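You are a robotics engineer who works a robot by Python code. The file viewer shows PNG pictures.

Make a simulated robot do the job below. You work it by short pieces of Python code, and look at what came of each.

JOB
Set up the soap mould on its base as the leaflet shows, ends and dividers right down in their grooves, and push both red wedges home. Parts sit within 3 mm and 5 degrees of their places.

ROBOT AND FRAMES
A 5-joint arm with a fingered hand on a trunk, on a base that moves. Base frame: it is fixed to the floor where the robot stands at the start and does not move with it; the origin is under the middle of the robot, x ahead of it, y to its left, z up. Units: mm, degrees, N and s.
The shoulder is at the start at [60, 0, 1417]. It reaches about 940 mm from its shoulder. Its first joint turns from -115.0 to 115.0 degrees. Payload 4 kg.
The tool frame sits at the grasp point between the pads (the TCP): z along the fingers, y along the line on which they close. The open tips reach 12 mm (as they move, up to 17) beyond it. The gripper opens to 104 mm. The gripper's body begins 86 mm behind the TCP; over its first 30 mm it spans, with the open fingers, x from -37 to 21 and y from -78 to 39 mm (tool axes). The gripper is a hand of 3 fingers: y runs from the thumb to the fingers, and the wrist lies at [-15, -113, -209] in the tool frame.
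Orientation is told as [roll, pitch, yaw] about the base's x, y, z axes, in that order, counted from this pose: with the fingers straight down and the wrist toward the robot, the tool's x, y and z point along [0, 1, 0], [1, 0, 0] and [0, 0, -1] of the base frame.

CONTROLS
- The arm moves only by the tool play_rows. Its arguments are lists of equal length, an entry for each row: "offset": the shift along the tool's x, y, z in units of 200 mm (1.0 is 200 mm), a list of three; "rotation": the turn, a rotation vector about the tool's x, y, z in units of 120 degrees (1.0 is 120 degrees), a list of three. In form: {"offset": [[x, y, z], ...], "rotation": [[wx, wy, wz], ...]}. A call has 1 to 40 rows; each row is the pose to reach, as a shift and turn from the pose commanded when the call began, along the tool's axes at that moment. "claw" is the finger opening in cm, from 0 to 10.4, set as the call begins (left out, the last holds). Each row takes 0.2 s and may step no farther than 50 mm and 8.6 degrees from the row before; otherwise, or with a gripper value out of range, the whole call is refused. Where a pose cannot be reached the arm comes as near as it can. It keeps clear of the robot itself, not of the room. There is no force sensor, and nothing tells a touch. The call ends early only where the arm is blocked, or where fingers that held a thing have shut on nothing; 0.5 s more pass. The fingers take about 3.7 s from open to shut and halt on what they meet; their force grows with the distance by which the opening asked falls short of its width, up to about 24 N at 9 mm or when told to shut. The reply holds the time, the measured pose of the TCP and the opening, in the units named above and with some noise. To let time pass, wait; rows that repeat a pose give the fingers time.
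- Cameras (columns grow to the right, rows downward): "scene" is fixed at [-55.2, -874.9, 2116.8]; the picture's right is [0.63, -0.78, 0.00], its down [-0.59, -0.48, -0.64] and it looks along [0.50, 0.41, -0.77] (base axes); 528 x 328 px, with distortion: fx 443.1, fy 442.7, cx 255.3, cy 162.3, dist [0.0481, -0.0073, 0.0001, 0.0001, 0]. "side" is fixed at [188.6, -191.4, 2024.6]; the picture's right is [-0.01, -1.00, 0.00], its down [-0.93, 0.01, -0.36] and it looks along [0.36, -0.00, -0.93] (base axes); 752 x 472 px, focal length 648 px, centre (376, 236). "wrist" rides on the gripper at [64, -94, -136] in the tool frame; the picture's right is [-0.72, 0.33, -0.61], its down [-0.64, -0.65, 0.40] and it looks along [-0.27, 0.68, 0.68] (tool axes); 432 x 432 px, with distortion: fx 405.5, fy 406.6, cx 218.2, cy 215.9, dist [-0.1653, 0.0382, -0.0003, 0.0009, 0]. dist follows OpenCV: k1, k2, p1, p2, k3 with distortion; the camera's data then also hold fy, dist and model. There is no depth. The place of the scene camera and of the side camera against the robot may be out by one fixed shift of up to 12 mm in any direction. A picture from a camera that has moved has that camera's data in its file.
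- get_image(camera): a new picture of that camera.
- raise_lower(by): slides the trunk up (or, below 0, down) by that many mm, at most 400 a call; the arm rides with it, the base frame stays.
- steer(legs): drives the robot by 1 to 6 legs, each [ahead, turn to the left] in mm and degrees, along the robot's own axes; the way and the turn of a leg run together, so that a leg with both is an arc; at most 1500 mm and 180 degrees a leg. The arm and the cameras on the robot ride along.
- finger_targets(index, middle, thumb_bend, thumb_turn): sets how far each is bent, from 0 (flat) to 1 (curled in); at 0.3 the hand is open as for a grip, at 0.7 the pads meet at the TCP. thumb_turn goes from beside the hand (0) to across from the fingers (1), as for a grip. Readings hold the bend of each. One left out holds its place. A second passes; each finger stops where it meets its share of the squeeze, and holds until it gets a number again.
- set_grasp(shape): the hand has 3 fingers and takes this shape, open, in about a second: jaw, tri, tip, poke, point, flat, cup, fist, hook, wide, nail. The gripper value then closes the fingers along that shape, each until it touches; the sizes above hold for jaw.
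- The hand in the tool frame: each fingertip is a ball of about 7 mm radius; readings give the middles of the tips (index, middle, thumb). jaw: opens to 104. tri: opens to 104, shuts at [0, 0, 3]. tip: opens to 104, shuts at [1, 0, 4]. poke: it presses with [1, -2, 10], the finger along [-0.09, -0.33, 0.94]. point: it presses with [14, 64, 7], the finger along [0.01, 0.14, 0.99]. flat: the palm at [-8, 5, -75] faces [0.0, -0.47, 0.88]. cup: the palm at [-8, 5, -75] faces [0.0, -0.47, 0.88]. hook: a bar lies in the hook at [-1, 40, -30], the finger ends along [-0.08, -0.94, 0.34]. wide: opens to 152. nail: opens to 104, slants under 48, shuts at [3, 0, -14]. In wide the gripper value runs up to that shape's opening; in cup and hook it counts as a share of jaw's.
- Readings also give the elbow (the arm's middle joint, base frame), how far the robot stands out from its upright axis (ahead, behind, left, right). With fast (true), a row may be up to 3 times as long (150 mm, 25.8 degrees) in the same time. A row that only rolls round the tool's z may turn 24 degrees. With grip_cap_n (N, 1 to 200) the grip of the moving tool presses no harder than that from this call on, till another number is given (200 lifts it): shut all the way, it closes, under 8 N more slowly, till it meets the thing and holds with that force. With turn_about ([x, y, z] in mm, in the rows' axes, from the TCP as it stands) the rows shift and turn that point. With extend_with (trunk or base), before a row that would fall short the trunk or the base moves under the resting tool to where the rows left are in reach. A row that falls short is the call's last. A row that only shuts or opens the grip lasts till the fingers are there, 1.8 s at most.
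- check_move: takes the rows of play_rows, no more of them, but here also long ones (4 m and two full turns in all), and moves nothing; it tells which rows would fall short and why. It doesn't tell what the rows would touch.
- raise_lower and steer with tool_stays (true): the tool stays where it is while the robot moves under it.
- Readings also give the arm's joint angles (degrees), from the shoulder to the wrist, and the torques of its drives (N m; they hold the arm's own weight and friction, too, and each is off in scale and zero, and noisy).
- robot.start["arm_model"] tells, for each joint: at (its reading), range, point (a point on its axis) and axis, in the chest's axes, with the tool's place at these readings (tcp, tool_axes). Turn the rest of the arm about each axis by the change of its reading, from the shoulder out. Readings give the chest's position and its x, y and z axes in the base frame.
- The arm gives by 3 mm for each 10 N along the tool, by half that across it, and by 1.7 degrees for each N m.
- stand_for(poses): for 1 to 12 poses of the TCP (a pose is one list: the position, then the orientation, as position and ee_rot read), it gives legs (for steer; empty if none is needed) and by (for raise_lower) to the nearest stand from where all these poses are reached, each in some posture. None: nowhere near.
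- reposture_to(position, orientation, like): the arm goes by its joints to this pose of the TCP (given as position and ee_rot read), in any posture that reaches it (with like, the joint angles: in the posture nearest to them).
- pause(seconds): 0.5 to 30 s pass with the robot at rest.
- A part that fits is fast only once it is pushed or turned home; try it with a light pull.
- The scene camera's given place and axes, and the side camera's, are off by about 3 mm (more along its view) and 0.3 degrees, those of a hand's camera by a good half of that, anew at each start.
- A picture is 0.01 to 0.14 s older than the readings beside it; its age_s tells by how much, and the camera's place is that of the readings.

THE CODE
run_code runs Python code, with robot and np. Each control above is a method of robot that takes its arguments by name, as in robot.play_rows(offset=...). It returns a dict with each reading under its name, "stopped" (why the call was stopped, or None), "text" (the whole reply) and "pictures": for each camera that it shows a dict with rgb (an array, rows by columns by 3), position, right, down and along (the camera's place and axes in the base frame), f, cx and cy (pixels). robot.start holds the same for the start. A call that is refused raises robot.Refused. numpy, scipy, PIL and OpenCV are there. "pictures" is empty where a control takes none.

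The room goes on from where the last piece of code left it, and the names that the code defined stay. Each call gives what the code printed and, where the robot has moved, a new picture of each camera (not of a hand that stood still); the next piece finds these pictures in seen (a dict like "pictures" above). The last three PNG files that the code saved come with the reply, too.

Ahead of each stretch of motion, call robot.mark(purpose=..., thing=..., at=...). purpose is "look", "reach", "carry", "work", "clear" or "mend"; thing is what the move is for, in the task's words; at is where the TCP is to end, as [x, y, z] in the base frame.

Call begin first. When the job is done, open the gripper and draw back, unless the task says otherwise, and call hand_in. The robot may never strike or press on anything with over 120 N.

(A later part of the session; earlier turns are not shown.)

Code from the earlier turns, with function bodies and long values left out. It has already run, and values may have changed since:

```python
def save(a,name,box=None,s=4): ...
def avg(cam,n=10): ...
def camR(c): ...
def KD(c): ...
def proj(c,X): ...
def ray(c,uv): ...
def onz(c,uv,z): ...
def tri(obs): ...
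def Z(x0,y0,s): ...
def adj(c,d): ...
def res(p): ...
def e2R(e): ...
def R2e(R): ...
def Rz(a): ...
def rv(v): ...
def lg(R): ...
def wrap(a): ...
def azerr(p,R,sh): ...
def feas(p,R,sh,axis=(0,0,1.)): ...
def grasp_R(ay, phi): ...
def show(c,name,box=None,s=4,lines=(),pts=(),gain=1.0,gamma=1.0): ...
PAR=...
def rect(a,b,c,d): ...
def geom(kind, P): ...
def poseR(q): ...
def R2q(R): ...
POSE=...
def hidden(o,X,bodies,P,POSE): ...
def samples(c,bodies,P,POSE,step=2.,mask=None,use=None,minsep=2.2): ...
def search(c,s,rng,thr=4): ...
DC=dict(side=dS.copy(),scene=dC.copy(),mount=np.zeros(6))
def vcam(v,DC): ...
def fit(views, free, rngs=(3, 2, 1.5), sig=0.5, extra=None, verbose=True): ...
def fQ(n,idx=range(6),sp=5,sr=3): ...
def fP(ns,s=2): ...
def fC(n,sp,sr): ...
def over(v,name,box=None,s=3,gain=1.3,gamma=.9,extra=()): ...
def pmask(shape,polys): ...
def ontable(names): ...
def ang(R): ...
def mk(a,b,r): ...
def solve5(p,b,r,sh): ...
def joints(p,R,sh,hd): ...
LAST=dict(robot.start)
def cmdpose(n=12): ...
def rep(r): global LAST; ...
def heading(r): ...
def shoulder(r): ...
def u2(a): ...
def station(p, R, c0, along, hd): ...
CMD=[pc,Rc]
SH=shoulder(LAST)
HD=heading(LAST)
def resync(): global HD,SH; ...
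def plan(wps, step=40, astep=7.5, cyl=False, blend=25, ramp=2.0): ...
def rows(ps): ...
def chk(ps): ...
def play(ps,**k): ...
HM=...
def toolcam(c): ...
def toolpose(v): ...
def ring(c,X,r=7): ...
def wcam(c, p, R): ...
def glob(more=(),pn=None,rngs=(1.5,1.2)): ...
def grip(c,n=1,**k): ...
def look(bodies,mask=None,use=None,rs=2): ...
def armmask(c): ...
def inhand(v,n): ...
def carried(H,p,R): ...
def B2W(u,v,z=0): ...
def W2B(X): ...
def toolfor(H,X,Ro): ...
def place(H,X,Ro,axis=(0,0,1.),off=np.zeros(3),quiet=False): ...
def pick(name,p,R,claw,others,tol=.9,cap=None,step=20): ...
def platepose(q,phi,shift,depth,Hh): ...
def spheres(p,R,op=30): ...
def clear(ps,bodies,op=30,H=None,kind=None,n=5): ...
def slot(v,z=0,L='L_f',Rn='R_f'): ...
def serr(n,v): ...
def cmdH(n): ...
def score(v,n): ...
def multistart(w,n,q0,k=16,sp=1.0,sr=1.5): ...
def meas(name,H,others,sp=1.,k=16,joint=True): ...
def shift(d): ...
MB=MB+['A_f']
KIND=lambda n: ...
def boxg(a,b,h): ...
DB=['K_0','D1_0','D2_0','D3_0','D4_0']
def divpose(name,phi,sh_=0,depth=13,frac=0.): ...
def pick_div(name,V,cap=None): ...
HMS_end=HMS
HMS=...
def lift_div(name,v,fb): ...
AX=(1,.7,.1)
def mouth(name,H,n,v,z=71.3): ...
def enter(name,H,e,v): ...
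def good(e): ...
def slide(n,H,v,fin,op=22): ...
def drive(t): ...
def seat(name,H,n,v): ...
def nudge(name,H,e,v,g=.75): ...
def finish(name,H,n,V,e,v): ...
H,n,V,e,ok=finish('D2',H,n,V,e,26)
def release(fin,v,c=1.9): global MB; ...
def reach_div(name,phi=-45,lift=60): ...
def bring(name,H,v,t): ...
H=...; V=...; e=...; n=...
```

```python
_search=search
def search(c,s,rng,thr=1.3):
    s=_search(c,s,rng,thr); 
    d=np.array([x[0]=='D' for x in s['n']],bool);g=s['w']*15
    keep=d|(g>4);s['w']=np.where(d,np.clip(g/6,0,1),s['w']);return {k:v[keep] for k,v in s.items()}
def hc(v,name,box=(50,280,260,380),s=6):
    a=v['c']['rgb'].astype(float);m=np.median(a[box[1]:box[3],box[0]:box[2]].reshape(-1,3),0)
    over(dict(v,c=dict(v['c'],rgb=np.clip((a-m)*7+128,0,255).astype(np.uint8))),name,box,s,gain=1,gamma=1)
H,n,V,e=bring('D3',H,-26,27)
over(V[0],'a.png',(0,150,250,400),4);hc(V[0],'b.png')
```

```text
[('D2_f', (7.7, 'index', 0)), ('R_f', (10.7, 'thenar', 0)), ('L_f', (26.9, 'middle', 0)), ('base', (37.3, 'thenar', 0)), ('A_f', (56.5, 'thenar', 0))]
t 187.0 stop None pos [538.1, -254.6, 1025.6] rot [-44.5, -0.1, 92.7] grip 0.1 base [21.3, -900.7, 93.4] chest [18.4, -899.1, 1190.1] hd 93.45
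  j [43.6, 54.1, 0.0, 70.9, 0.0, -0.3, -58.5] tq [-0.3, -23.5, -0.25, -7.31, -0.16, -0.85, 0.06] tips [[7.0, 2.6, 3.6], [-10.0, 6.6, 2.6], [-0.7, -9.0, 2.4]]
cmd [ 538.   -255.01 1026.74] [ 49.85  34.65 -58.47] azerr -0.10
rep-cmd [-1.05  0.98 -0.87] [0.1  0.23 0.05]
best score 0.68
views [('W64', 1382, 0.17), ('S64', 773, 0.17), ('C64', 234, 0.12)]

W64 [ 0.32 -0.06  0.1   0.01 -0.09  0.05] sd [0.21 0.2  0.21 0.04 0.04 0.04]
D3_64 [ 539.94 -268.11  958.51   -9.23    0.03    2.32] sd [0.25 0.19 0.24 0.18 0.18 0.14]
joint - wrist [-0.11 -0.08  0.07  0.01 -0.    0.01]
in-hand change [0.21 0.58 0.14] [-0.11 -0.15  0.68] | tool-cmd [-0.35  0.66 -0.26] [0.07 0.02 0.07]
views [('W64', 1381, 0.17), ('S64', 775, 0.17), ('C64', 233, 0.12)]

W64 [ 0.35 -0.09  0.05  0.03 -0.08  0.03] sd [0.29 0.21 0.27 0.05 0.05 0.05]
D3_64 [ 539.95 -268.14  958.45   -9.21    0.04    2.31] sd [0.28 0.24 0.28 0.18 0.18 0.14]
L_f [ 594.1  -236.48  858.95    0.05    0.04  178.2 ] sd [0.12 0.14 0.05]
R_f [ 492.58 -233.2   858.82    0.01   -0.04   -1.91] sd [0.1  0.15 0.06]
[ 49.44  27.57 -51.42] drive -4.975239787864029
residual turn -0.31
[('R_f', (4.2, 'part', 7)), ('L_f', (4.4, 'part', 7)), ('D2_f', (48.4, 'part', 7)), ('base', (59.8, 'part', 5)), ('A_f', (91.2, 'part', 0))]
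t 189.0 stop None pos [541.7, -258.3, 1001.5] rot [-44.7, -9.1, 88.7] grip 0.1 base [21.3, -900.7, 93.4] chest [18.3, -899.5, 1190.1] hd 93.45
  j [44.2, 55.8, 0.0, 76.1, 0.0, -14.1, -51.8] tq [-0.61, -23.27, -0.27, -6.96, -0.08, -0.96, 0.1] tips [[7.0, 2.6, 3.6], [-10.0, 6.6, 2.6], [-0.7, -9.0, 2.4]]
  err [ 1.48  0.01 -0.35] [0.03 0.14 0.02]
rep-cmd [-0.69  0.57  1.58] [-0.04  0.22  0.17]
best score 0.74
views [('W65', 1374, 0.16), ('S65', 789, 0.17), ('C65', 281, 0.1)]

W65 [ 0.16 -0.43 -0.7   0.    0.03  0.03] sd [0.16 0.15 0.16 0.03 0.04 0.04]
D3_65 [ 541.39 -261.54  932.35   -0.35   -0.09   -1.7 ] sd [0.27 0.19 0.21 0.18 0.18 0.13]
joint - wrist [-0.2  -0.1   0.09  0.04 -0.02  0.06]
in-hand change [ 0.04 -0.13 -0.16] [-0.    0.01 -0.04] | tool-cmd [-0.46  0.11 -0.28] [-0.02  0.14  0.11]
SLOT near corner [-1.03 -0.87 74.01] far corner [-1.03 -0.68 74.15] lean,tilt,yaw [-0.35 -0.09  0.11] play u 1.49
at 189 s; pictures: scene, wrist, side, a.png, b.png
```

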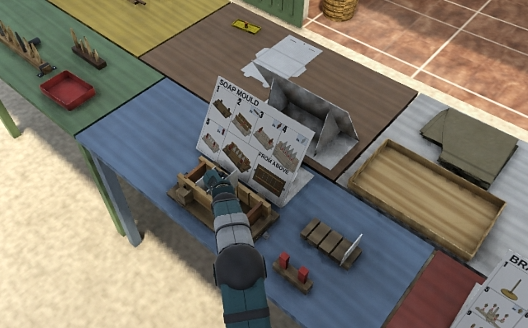

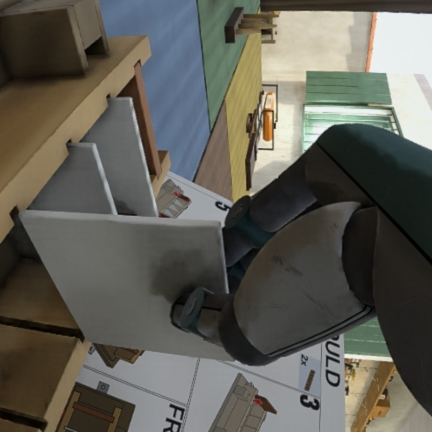

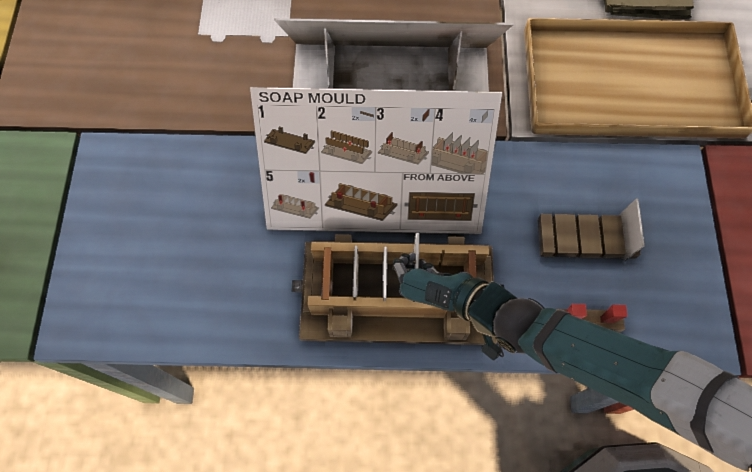

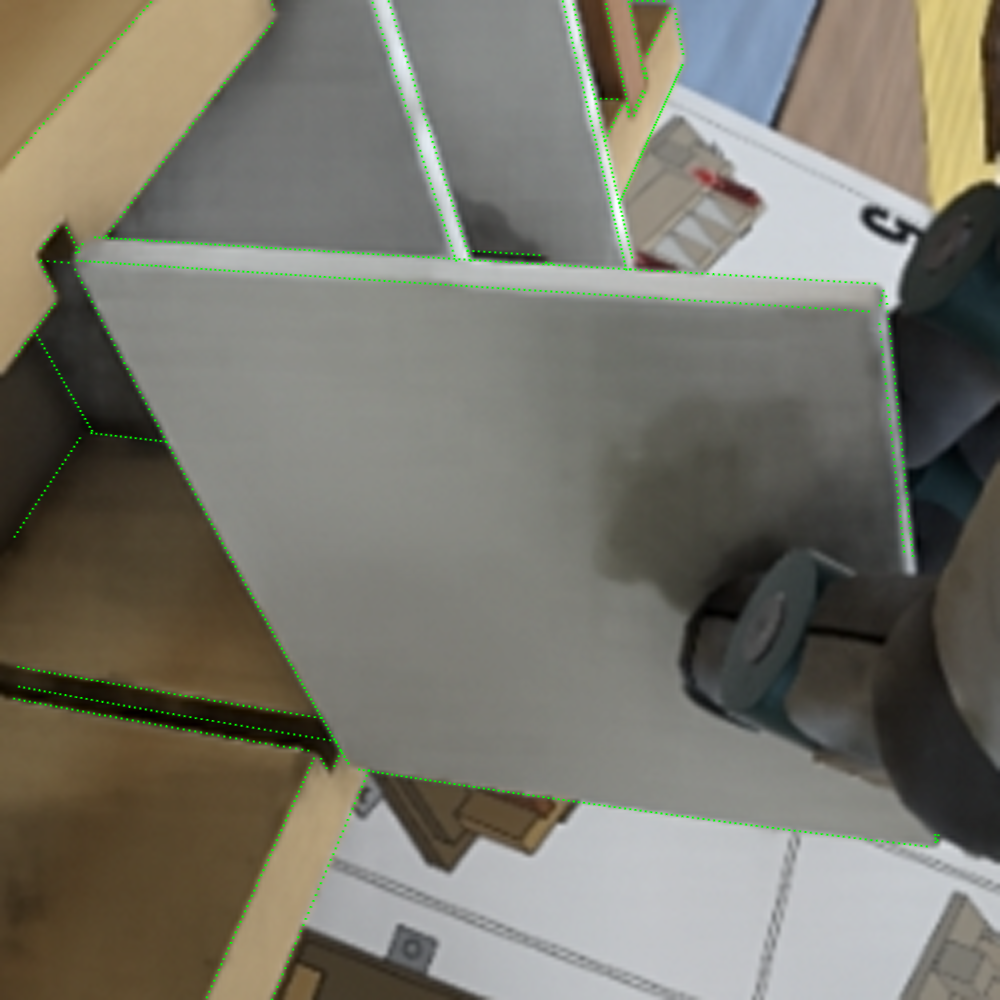

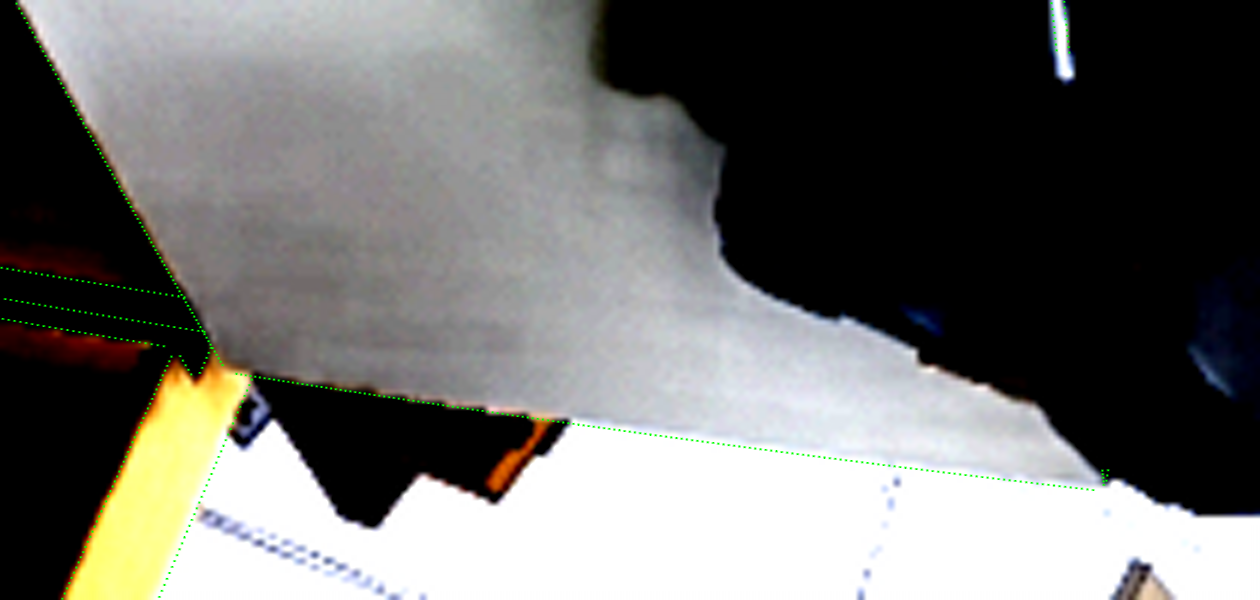

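```python
H,n,V,e=nudge('D3',H,e,-26,g=.65)
H,n,V,e,ok=finish('D3',H,n,V,e,-26);print(ok)
```

```text
t 189.7 stop None pos [542.0, -257.4, 999.5] rot [-44.8, -9.1, 88.7] grip 0.1 base [21.3, -900.7, 93.4] chest [18.4, -899.4, 1190.1] hd 93.45
  j [44.2, 56.4, 0.0, 75.4, 0.0, -14.0, -51.8] tq [-0.45, -22.45, -0.2, -7.25, -0.07, -0.85, 0.06] tips [[6.7, 3.0, 3.6], [-10.0, 6.6, 2.6], [1.8, -8.5, 1.6]]
  err [1.11 0.41 0.75] [0.02 0.04 0.02]
rep-cmd [0.26 1.03 0.99] [-0.02  0.13  0.11]
best score 0.74
views [('W66', 1358, 0.16), ('S66', 791, 0.17), ('C66', 280, 0.1)]

W66 [ 0.45 -0.   -0.02 -0.04  0.03  0.06] sd [0.15 0.15 0.16 0.03 0.04 0.04]
D3_66 [ 542.85 -260.06  929.55   -0.13   -0.01   -2.  ] sd [0.25 0.18 0.2  0.17 0.17 0.13]
joint - wrist [-0.05 -0.02  0.03  0.03 -0.01  0.02]
in-hand change [0.17 0.34 0.09] [0.04 0.07 0.39] | tool-cmd [0.33 0.76 0.16] [-0.05  0.09  0.11]
SLOT near corner [ 0.38  0.91 71.27] far corner [ 0.38  0.59 71.29] lean,tilt,yaw [-0.13 -0.01 -0.19] play u 1.49
t 190.9 stop None pos [541.3, -257.8, 990.8] rot [-44.8, -9.0, 88.7] grip 0.1 base [21.3, -900.7, 93.4] chest [18.4, -899.4, 1190.1] hd 93.45
  j [44.2, 57.1, 0.0, 75.4, 0.0, -14.7, -51.9] tq [-0.57, -22.84, -0.15, -7.33, -0.1, -1.02, 0.09] tips [[6.7, 3.0, 3.6], [-10.0, 6.6, 2.6], [1.8, -8.5, 1.6]]
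  err [0.67 0.68 0.03] [-0.08  0.04  0.04]
rep-cmd [0.06 1.66 0.46] [-0.16  0.14  0.1 ]
best score 0.75
views [('W67', 1364, 0.15), ('S67', 799, 0.17), ('C67', 288, 0.11)]

W67 [ 0.85 -0.67  0.45 -0.03  0.02  0.07] sd [0.14 0.15 0.15 0.03 0.04 0.04]
D3_67 [ 542.83 -261.47  921.69   -0.48    0.1    -1.99] sd [0.38 0.23 0.24 0.2  0.18 0.16]
joint - wrist [ 0.03  0.01  0.   -0.02 -0.   -0.01]
in-hand change [ 0.02 -0.28 -0.06] [ 0.19  0.13 -0.21] | tool-cmd [0.62 0.38 0.28] [-0.11  0.08  0.11]
SLOT near corner [ 0.4  -0.52 63.5 ] far corner [ 0.4  -0.81 63.34] lean,tilt,yaw [-0.48  0.1  -0.17] play u 1.49
SLOT near corner [ 0.4  -0.52 63.5 ] far corner [ 0.4  -0.81 63.34] lean,tilt,yaw [-0.48  0.1  -0.17] play u 1.49
[ -0.46   0.29 -63.02]
[('D2_f', (7.2, 'index', 9)), ('R_f', (11.3, 'thenar', 9)), ('L_f', (27.5, 'middle', 9)), ('base', (37.5, 'thenar', 9)), ('A_f', (56.3, 'thenar', 9))]
t 193.0 stop None pos [540.3, -258.3, 929.5] rot [-44.8, -9.1, 88.8] grip 0.1 base [21.3, -900.7, 93.4] chest [19.2, -900.4, 1191.1] hd 93.45
  j [44.1, 64.6, 0.0, 72.4, 0.0, -19.2, -51.8] tq [-1.67, -21.88, -0.24, -6.53, -0.09, -0.81, 0.17] tips [[6.7, 3.0, 3.6], [-10.6, 6.0, 3.8], [1.8, -8.5, 1.6]]
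  err [ 0.14 -0.11  1.75] [0.02 0.04 0.1 ]
rep-cmd [0.05 1.57 2.18] [-0.1   0.24  0.14]
views [('W68', 1014, 0.24)]

W68 [ 0.29 -0.17  0.17  0.02 -0.06  0.07] sd [0.14 0.09 0.12 0.02 0.04 0.04]
SLOT near corner [-0.65  0.34  1.23] far corner [-0.65  0.16  1.1 ] lean,tilt,yaw [-0.4   0.08 -0.11] play u 1.49
True
at 193 s; pictures: scene, wrist, side, a.png
```

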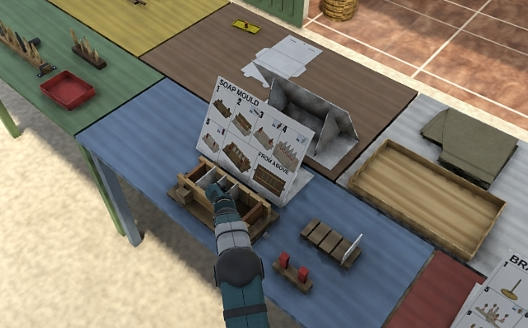

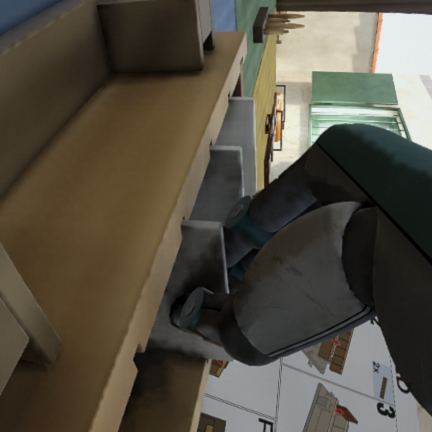

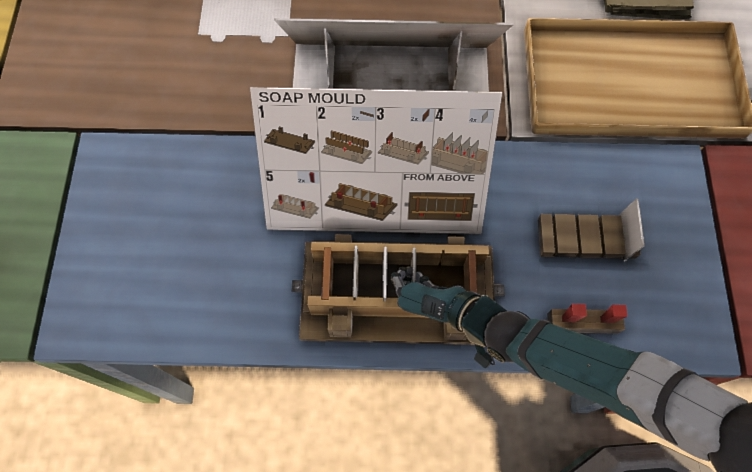

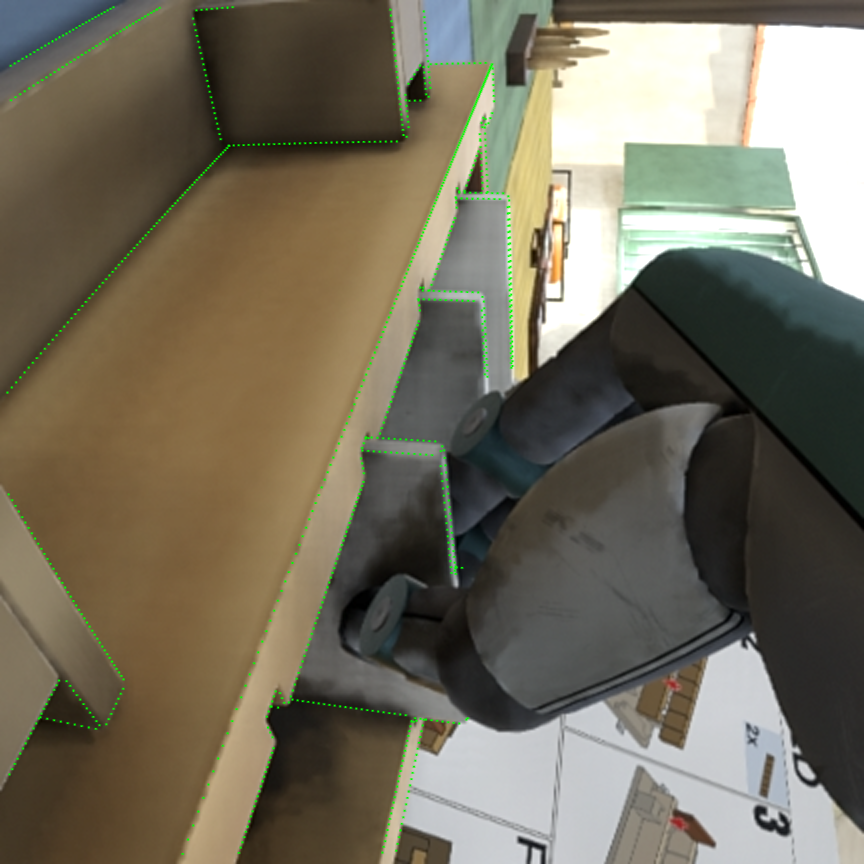

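```python
release('D3_f',-26)
V=reach_div('D4_0')
fit(V,fC(V[0]['id'],1,.1)+fQ('D4_0',[0,1,3],.5,.5))
def pick_div(name,V,frac):
    pt,Rt_=toolpose(V[0]);off=(pt-CMD[0])*[.5,.5,0];print('off',off)
    p,_=divpose(name,-45,-3,12.5,frac=frac);_,R=divpose(name,-45,-3,12.5);p=p-off
    R,dl=feas(p,R,SH,axis=R[:,1]);print('tilt change',dl,joints(p,R,SH,HD))
    ps=plan([(p+[0,0,30],R),(p,R)],step=16,ramp=3,blend=10)
    if clear(ps,DB,24)>2.5 and chk(ps):
        play(ps)
        V=look(MB+DB,mask=HM|HMS);fit(V[:1],fC(V[0]['id'],1,.1))
        H=inhand(V[0],name);e=(np.array([0,-.6,3])-H[0])@H[1];print('pinch in part frame',e)
        if -.5<e[1]<4.5: grip(0,2)
        return H,V
H0,V=pick_div('D4_0',V,.4)
if LAST['grip_width']<3:
    DB.remove('D4_0')
    H,n,V,t=lift_div('D4_0',-78,-70);V_D4=V
    over(V[0],'b.png',s=2)
```

```text
t 194.2 stop None pos [540.4, -257.7, 927.0] rot [-44.7, -9.1, 88.8] grip 22.0 base [21.3, -900.7, 93.5] chest [19.2, -900.1, 1191.0] hd 93.45
  j [44.1, 64.7, 0.0, 72.4, 0.0, -19.3, -51.8] tq [-0.51, -23.63, -0.38, -6.68, -0.15, -0.86, 0.05] tips [[6.4, 17.3, 3.8], [-11.3, 17.1, 4.0], [0.3, -18.2, 1.5]]
  err [ 0.24  0.49 -0.75] [0.03 0.14 0.12]
rep-cmd [-1.05  1.27 -0.02] [-0.04  0.19  0.12]
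SLOT near corner [-0.54  0.19  0.8 ] far corner [-0.54 -0.33  1.19] lean,tilt,yaw [ 0.07 -0.24 -0.31] play u 1.49
drive -399.4543742118529 [ 48.47  73.66  51.65  -0.93 -58.96 657.26]
[('D3_f', (3.5, 'thumb', 0)), ('D2_f', (13.9, 'index', 0)), ('R_f', (21.8, 'index', 0)), ('L_f', (31.7, 'middle', 0)), ('base', (46.3, 'thenar', 0))]
[('D3_f', (30.8, 'index', 1)), ('L_f', (36.7, 'index', 0)), ('D4_0', (39.1, 'thumb', 37)), ('D2_f', (45.4, 'index', 0)), ('A_f', (47.4, 'index', 10))]
6 rows; joints min [ 44.1   58.38  55.36 -19.07 -58.96 595.77] max [ 48.56  66.36  75.12   2.66 -51.83 649.32]
every row is in reach
t 196.0 stop None pos [615.2, -273.4, 977.7] rot [-45.0, 0.0, 88.1] grip 25.9 base [21.3, -900.7, 93.4] chest [19.0, -900.2, 1191.0] hd 93.45
  j [48.5, 66.7, 0.0, 54.8, 0.0, 2.9, -58.9] tq [-0.08, -23.56, -0.19, -7.39, -0.12, -0.71, 0.08] tips [[6.5, 18.6, 3.4], [-10.5, 18.2, 3.2], [-0.1, -20.0, 2.0]]
  err [ 0.86  0.33 -0.72] [ 0.   -0.    0.04]
t 198.3 stop None pos [639.0, -672.7, 978.9] rot [-45.0, -0.1, 88.1] grip 25.9 base [39.8, -1299.7, 93.6] chest [43.1, -1301.4, 1191.2] hd 93.45
  j [48.4, 66.7, 0.0, 54.9, 0.0, 2.8, -58.9] tq [-1.26, -24.32, -0.1, -7.76, -0.09, -0.8, 0.09] tips [[6.5, 18.6, 3.4], [-10.5, 18.2, 3.2], [-0.1, -20.0, 2.0]]
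cmd [ 638.95 -672.04  978.23] [ 45.    34.37 -58.89] azerr 0.10
rep-cmd [-1.08 -0.26  0.28] [0.1  0.17 0.02]
views [('W70', 577, 0.34)]

W70 [-0.23 -1.28 -0.4   0.19  0.06 -0.04] sd [0.29 0.15 0.29 0.04 0.07 0.03]
views [('W70', 575, 0.3), ('S70', 1038, 0.17), ('C70', 434, 0.1)]

W70 [-0.46 -0.56 -0.24  0.13  0.03 -0.09] sd [0.33 0.25 0.34 0.05 0.08 0.04]
D4_0 [ 641.3  -672.17  846.4     3.06    0.     -1.85] sd [0.22 0.25 0.21]
off [-0.49 -0.37 -0.  ]
tilt change 0.1404035384442692 [ 48.41  74.29  50.5   -0.31 -58.84 659.59]
[('D4_0', (5.3, 'thumb', 4)), ('K_0', (36.3, 'index', 6)), ('table', (60.9, 'index', 6)), ('wedges', (82.5, 'palm', 6)), ('leaflet', (237.6, 'middle', 6))]
7 rows; joints min [ 48.37  67.51  50.5   -0.31 -58.88 652.36] max [ 48.41  74.29  53.98   2.89 -58.84 659.59]
every row is in reach
t 200.0 stop None pos [639.3, -674.4, 914.2] rot [-44.9, -0.1, 88.2] grip 25.9 base [39.8, -1299.7, 93.6] chest [42.5, -1298.8, 1189.5] hd 93.45
  j [48.5, 73.8, 0.0, 51.5, 0.0, -0.9, -58.9] tq [-0.65, -24.74, 0.07, -7.42, -0.12, -0.85, 0.03] tips [[6.5, 18.6, 3.4], [-10.5, 18.2, 3.2], [-0.1, -20.0, 2.0]]
  err [ 0.55 -1.41 -2.22] [ 0.1  -0.04  0.05]
rep-cmd [-0.89  0.58 -1.45] [0.13 0.06 0.03]
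views [('W71', 718, 0.5)]

W71 [-0.66 -0.54 -1.91  0.15 -0.02 -0.13] sd [0.21 0.12 0.23 0.03 0.08 0.03]
pinch in part frame [-1.33  1.62 65.56]
t 201.7 stop None pos [639.1, -674.0, 914.5] rot [-45.1, 0.1, 88.0] grip 0.0 base [39.8, -1299.7, 93.6] chest [42.5, -1298.8, 1189.5] hd 93.45
  j [48.5, 73.8, 0.0, 51.5, 0.0, -1.0, -58.9] tq [-0.88, -24.78, -0.48, -7.75, -0.05, -0.87, 0.06] tips [[4.7, 5.3, 2.8], [-10.1, 4.9, 3.7], [-0.5, -8.0, 1.3]]
  err [ 0.35 -1.01 -1.92] [-0.11 -0.24 -0.15]
[('K_0', (12.0, 'part', 0)), ('table', (36.6, 'part', 0)), ('wedges', (60.1, 'part', 8)), ('L_f', (240.1, 'index', 0)), ('base', (240.2, 'index', 0))]
11 rows; joints min [ 44.31  51.52  50.94  -2.93 -58.84 593.32] max [ 48.41  73.62  75.89   5.51 -58.84 658.71]
every row is in reach
t 204.3 stop None pos [558.6, -673.3, 1028.1] rot [-44.8, -0.2, 91.9] grip 0.0 base [39.8, -1299.7, 93.6] chest [42.5, -1298.8, 1189.5] hd 93.45
  j [44.4, 51.3, 0.0, 76.4, 0.0, -3.3, -58.6] tq [-0.81, -22.75, 0.28, -7.5, -0.06, -0.77, 0.09] tips [[8.7, 4.2, 3.4], [-8.8, 4.5, 4.2], [1.0, -8.7, 3.6]]
  err [-1.35  0.69 -0.19] [ 0.2   0.07 -0.35]
rep-cmd [-0.51  1.5  -0.63] [ 0.1   0.23 -0.14]
best score 0.69
views [('W72', 992, 0.3), ('S72', 1077, 0.16), ('C72', 401, 0.1)]

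W72 [-0.36 -0.2  -0.35  0.14  0.02 -0.12] sd [0.46 0.37 0.48 0.05 0.07 0.05]
D4_72 [ 559.71 -678.16  959.4    -1.72    1.49    2.33] sd [0.34 0.28 0.35 0.19 0.18 0.15]
joint - wrist [ 0.48  0.3  -0.16 -0.12  0.02 -0.04]
in-hand change [ 0.41 -5.58 -2.94] [ 1.16  1.36 -1.56] | tool-cmd [-0.4   0.26 -0.65] [ 0.2   0.14 -0.19]
[ 45.01  32.14 -58.45] drive 434.2720665835456
at 204 s; pictures: scene, wrist, side, b.png
```

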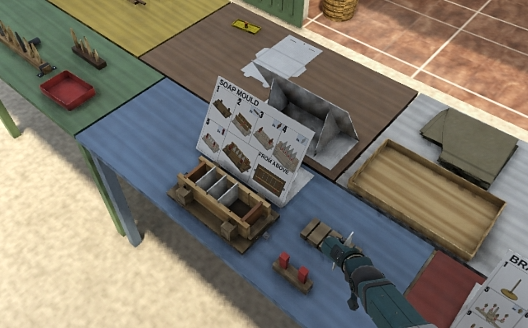

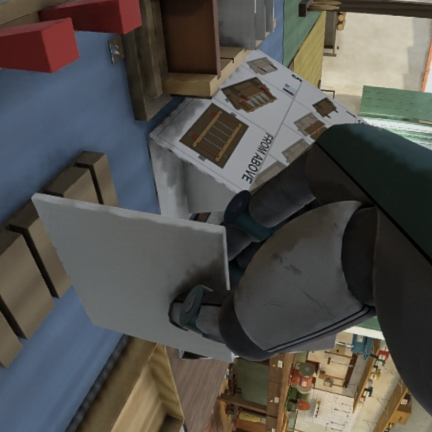

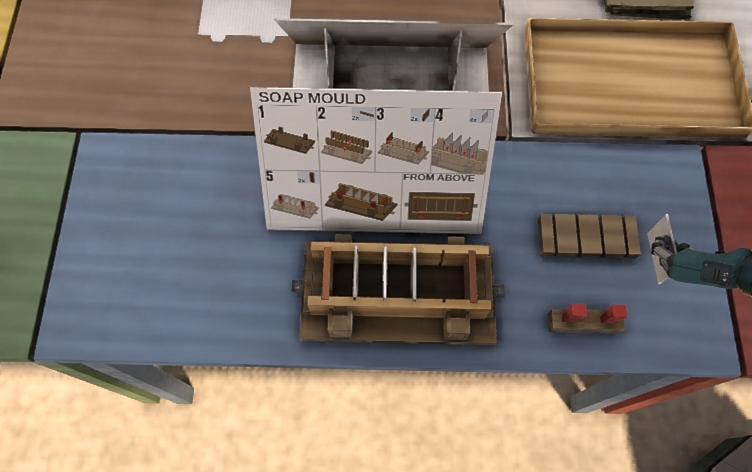

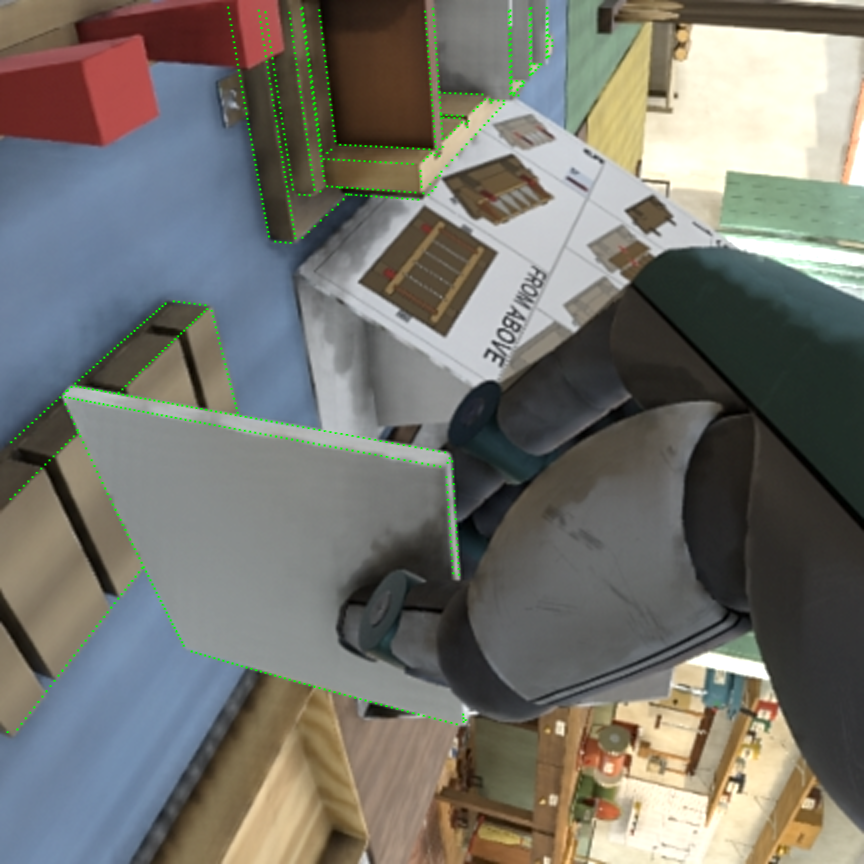

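```python
def bring(name,H,v,t):
    X,Ro,gap=slot(v);clear([toolfor(H,X,Ro)],MB,20)
    drive(t)
    H,n,V=meas(name,H,MB+DB,k=24)
    fit(V,fC(V[0]['id'],1,.1)+fQ(n)+fQ('L_f',[0,1,5],.3,.1)+fQ('R_f',[0,1,5],.3,.1),rngs=(1.5,1.));X,Ro,gap=slot(v)
    pP,RP=toolfor(H,X,Ro);t,d=station(pP,RP,LAST['chest position'],HD,HD);print(np.array(ang(RP)),'drive',t)
    e=None
    if abs(t)<22 and V[0]['score']>.5:
        o=np.array([.3,.6,-.6])
        ps=plan([place(H,X+[0,0,95],Ro,AX,off=o),place(H,X+[0,0,73.5],Ro,AX,off=o)],step=14,astep=2,ramp=3,blend=15)
        if clear(ps,MB,2,H,'div')>3:
            play(ps);H,n,V=meas(name,H,MB+DB,k=10);e=serr(n,v)
    return H,n,V,e
H,n,V,e=bring('D4',H,-78,t-4)
over(V[0],'a.png',(0,150,250,400),4)
```

```text
[('D3_f', (4.5, 'index', 0)), ('R_f', (8.8, 'index', 0)), ('A_f', (18.7, 'thumb', 0)), ('L_f', (26.4, 'middle', 0)), ('base', (33.5, 'thenar', 0))]
t 206.7 stop None pos [528.9, -245.2, 1025.8] rot [-44.7, 0.0, 92.5] grip 0.0 base [17.2, -877.1, 93.8] chest [16.5, -874.0, 1190.4] hd 93.85
  j [44.4, 51.3, 0.0, 76.3, 0.0, -3.1, -58.6] tq [0.08, -22.5, -0.45, -7.35, -0.08, -0.81, 0.07] tips [[6.3, 4.9, 4.2], [-9.4, 4.5, 4.8], [1.0, -8.7, 3.6]]
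cmd [ 528.76 -247.22 1028.36] [ 49.4   34.46 -58.63] azerr -0.08
rep-cmd [-0.18  2.98 -1.25] [-0.06  0.14  0.1 ]
best score 0.64
views [('W73', 1460, 0.22), ('S73', 785, 0.18), ('C73', 244, 0.11)]

W73 [-0.25 -0.38 -0.96  0.05 -0.01 -0.01] sd [0.23 0.2  0.24 0.04 0.05 0.04]
D4_73 [ 527.85 -246.65  960.12    2.      1.61   -2.98] sd [0.27 0.22 0.24 0.17 0.18 0.14]
joint - wrist [ 0.03  0.13 -0.04  0.02 -0.02 -0.02]
in-hand change [-0.87  3.86 -1.5 ] [ 1.38 -0.11  6.76] | tool-cmd [-0.46  1.23 -1.69] [0.02 0.06 0.04]
views [('W73', 1460, 0.22), ('S73', 762, 0.18), ('C73', 247, 0.11)]

W73 [-0.51 -0.41 -0.87  0.05 -0.02 -0.05] sd [0.28 0.2  0.27 0.05 0.05 0.05]
D4_73 [ 527.76 -246.65  960.      1.94    1.76   -3.08] sd [0.28 0.22 0.24 0.18 0.16 0.14]
L_f [ 594.09 -236.66  858.95    0.05    0.04  178.18] sd [0.12 0.15 0.05]
R_f [ 492.48 -233.13  858.82    0.01   -0.04   -1.95] sd [0.11 0.15 0.06]
[ 48.79  35.05 -61.61] drive -56.84585226527751
at 207 s; pictures: scene, wrist, side, a.png
```

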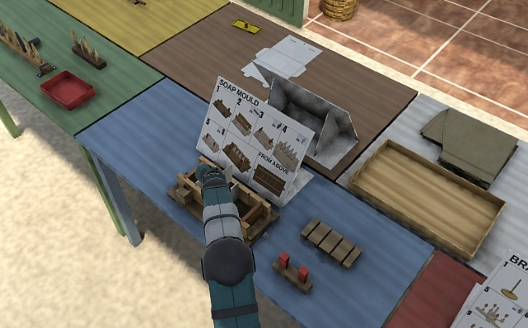

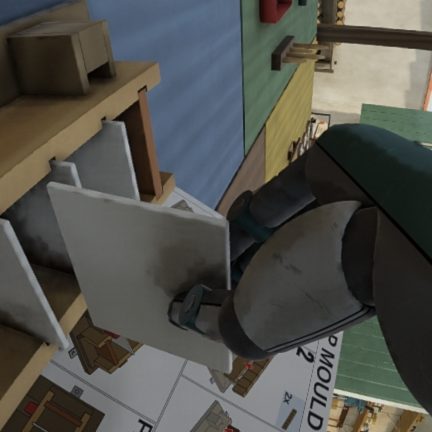

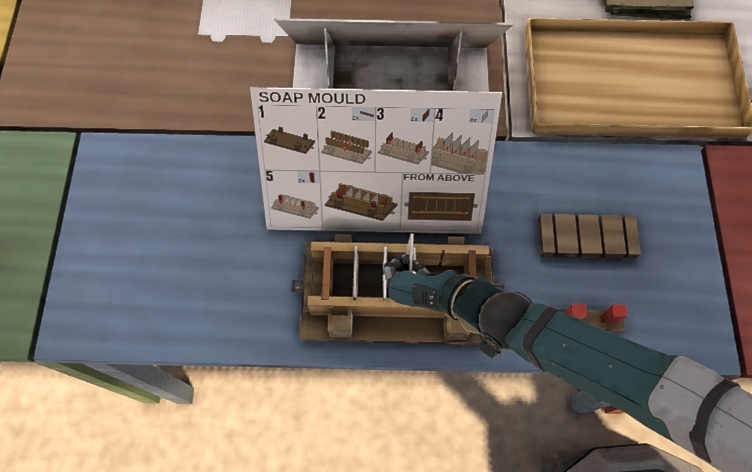

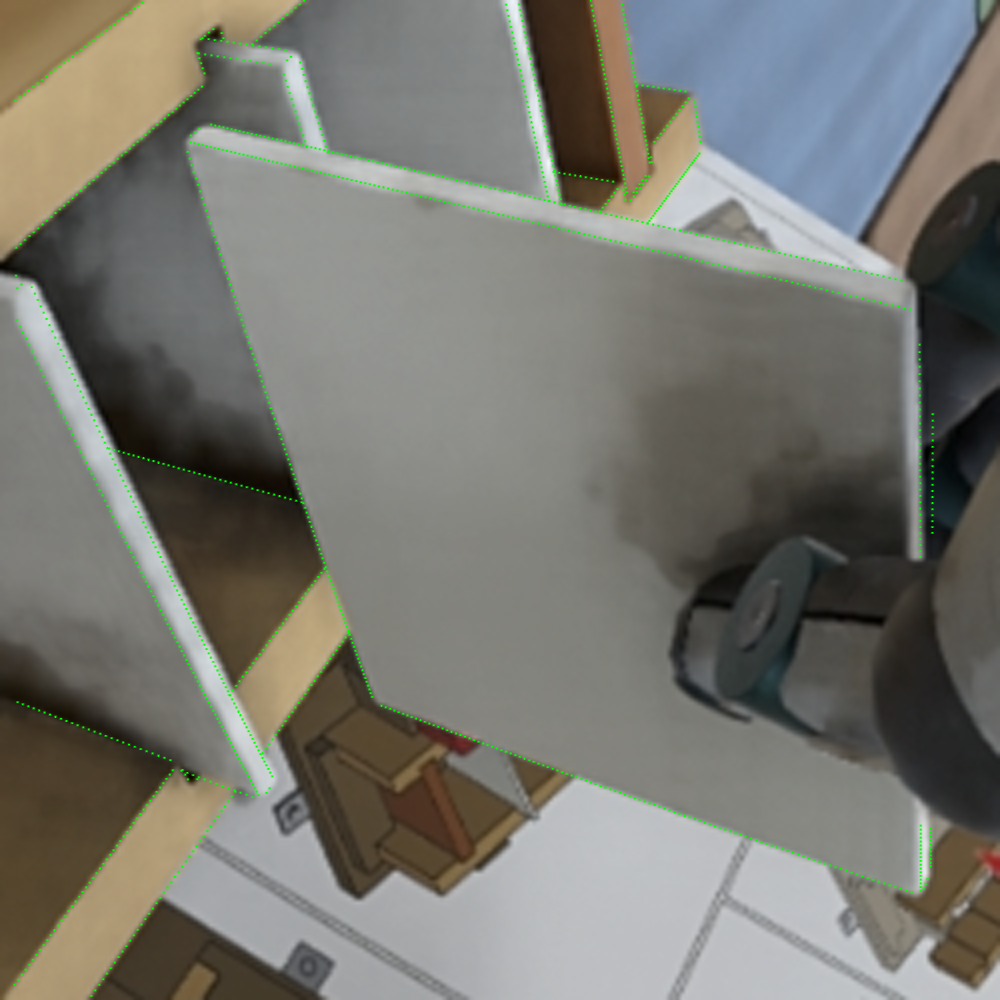

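```python
def multistart(w,n,q0,k=16,sp=1.0,sr=1.5):
    rg=np.random.default_rng(1);best=(-1,q0.copy());ww=dict(w,use=[n],bodies=[n]+[b for b in w['bodies'] if b in('L_f','R_f')])
    hh={'end':PAR['eH'],'div':PAR['dH']}.get(KIND(n),90);o=vcam(w,DC)['position']
    def tr(q,rn):
        nonlocal best
        POSE[n]=q;fit([ww],fQ(n,sp=2,sr=2),rngs=rn,verbose=False);s=score(ww,n)
        if s>best[0]: best=(s,POSE[n].copy())
    for i in range(k):
        qq=q0 if i<k*.6 else best[1];q=qq.copy()
        if i>1:
            q[3:]+=rg.normal(size=3)*sr;g=np.array([0,0,hh-15]);q[:3]+=poseR(qq)@g-poseR(q)@g+rg.normal(size=3)*sp
        tr(q,(5,3,2,1.5,1) if i%2 else (2,1.5,1))
    qb=best[1].copy()
    for d in (-4,-2,2,3,4.5):
        for x in (-45,0,45):
            a=qb[:3]+poseR(qb)@[x,0,0]-o;q=qb.copy();q[:3]+=d*a/np.linalg.norm(a);tr(q,(2,1.5,1))
    POSE[n]=best[1];p,R=toolpose(w);ft=np.array(w['tips']);m=(ft[0]*.65+ft[1]*.35+ft[2])/2
    print('best score %.2f'%best[0],'pinch in part',(p+R@m-POSE[n][:3])@poseR(POSE[n]));return best[0]
H,n,V=meas('D4',H,MB+DB,k=4)
X,Ro,gap=slot(-78);pP,RP=toolfor(H,X,Ro);t,d=station(pP,RP,LAST['chest position'],HD,HD);print(np.array(ang(RP)),'drive',t)
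clear([(pP,RP)],MB,2);clear([(pP,RP)],MB,16)
over(V[0],'a.png',(0,150,250,400),4)
```

```text
rep-cmd [-0.18  2.98 -1.25] [-0.06  0.14  0.1 ]
best score 0.71 pinch in part [ 0.61  0.8  64.15]
views [('W74', 1474, 0.19), ('S74', 755, 0.18), ('C74', 246, 0.11)]

W74 [-0.48 -0.36 -0.89  0.04 -0.02 -0.05] sd [0.22 0.2  0.23 0.04 0.05 0.04]
D4_74 [ 528.96 -245.74  959.12    2.54    0.91   -3.35] sd [0.27 0.2  0.2  0.17 0.13 0.13]
joint - wrist [ 0.08  0.13 -0.08 -0.04 -0.    0.  ]
in-hand change [-0.16  0.94  1.68] [-0.1  -0.74  0.58] | tool-cmd [-0.62  1.15 -1.61] [0.01 0.05 0.  ]
[ 49.24  35.92 -61.36] drive -65.46290248997973
[('R_f', (5.0, 'index', 0)), ('D3_f', (11.8, 'index', 0)), ('A_f', (22.3, 'thenar', 0)), ('L_f', (27.2, 'middle', 0)), ('base', (36.5, 'thenar', 0))]
[('R_f', (4.6, 'index', 0)), ('D3_f', (7.6, 'index', 0)), ('A_f', (20.2, 'thumb', 0)), ('L_f', (27.9, 'middle', 0)), ('base', (36.5, 'thenar', 0))]
at 207 s; pictures: a.png
```

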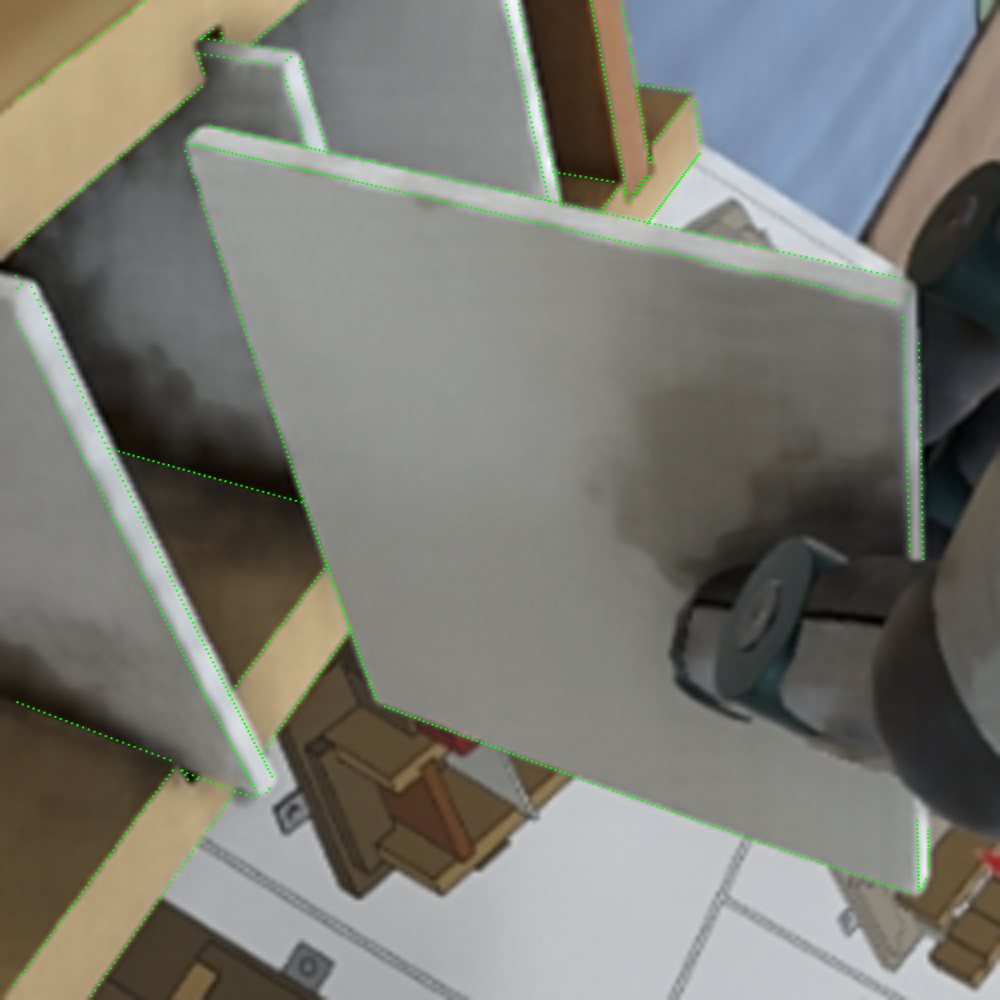

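```python
H,n,V,e=bring('D4',H,-78,-62)
over(V[0],'a.png',(0,150,250,400),4)
```

```text
[('R_f', (4.5, 'index', 0)), ('D3_f', (6.4, 'index', 0)), ('A_f', (18.9, 'thumb', 0)), ('L_f', (28.1, 'middle', 0)), ('base', (36.4, 'thenar', 0))]
t 207.7 stop None pos [532.6, -305.2, 1025.8] rot [-44.7, -0.1, 92.6] grip 0.0 base [20.9, -937.4, 94.1] chest [20.8, -935.1, 1190.1] hd 93.87
  j [44.4, 51.3, 0.0, 76.3, 0.0, -3.2, -58.6] tq [0.68, -22.64, -0.25, -7.7, -0.06, -0.75, 0.04] tips [[6.3, 4.9, 4.2], [-9.4, 4.5, 4.8], [1.0, -8.7, 3.6]]
cmd [ 531.98 -307.79 1028.21] [ 49.48  34.43 -58.6 ] azerr -0.08
rep-cmd [-1.42  2.05 -1.94] [0.01 0.12 0.02]
best score 0.71 pinch in part [ 0.09  0.38 64.14]
views [('W75', 1426, 0.16), ('S75', 872, 0.17), ('C75', 278, 0.11)]

W75 [ 0.14  0.22 -0.75 -0.01 -0.04 -0.  ] sd [0.21 0.19 0.22 0.04 0.05 0.04]
D4_75 [ 533.5  -305.69  958.92    2.81    0.15   -3.74] sd [0.26 0.18 0.18 0.16 0.11 0.14]
joint - wrist [-0.06 -0.02  0.05  0.03  0.    0.03]
in-hand change [-0.97  0.43  0.82] [ 0.2  -0.74  0.46] | tool-cmd [-0.59  1.26 -1.76] [-0.01  0.01  0.01]
views [('W75', 1424, 0.16), ('S75', 810, 0.18), ('C75', 276, 0.11)]

W75 [ 0.24  0.22 -0.8  -0.   -0.03  0.01] sd [0.27 0.21 0.26 0.04 0.05 0.05]
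D4_75 [ 533.55 -305.65  958.86    2.83    0.17   -3.72] sd [0.27 0.22 0.21 0.17 0.11 0.14]
L_f [ 594.05 -236.66  858.95    0.05    0.04  178.16] sd [0.12 0.13 0.05]
R_f [ 492.5  -233.15  858.82    0.01   -0.04   -1.93] sd [0.09 0.16 0.05]
[ 49.99  36.59 -60.85] drive -18.751193112180268
residual turn -0.86
residual turn -0.86
[('R_f', (3.7, 'part', 6)), ('L_f', (4.5, 'part', 6)), ('base', (22.6, 'part', 6)), ('A_f', (43.3, 'part', 6)), ('D3_f', (46.2, 'part', 0))]
t 209.6 stop None pos [538.2, -307.9, 999.2] rot [-45.2, 3.3, 94.2] grip 0.0 base [20.9, -937.3, 94.1] chest [19.2, -937.5, 1191.2] hd 93.88
  j [44.6, 55.0, 0.0, 73.5, 0.0, -1.8, -61.9] tq [-0.87, -23.21, -0.16, -7.16, -0.14, -0.87, 0.04] tips [[6.3, 4.9, 4.2], [-9.4, 4.5, 4.8], [1.4, -7.6, 1.5]]
  err [ 0.69  2.11 -0.59] [ 0.26 -0.06  0.05]
rep-cmd [-1.    1.72 -2.56] [ 0.29  0.1  -0.02]
best score 0.72 pinch in part [-0.91  0.74 64.74]
views [('W76', 1592, 0.16), ('S76', 815, 0.17), ('C76', 287, 0.1)]

W76 [ 0.35  0.29 -0.47  0.14 -0.04 -0.  ] sd [0.16 0.14 0.17 0.03 0.04 0.03]
D4_76 [ 540.12 -312.07  931.11   -0.98   -0.53   -1.93] sd [0.26 0.19 0.2  0.17 0.13 0.13]
joint - wrist [-0.11 -0.06  0.1   0.02 -0.03  0.03]
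in-hand change [ 0.07 -0.37 -0.07] [ 0.22  0.11 -0.37] | tool-cmd [-0.14  1.41 -1.27] [ 0.29  0.02 -0.01]
SLOT near corner [-0.56  0.74 72.39] far corner [-0.57  0.76 73.27] lean,tilt,yaw [-0.98 -0.53  0.01] play u 1.55
at 210 s; pictures: scene, wrist, side, a.png
```

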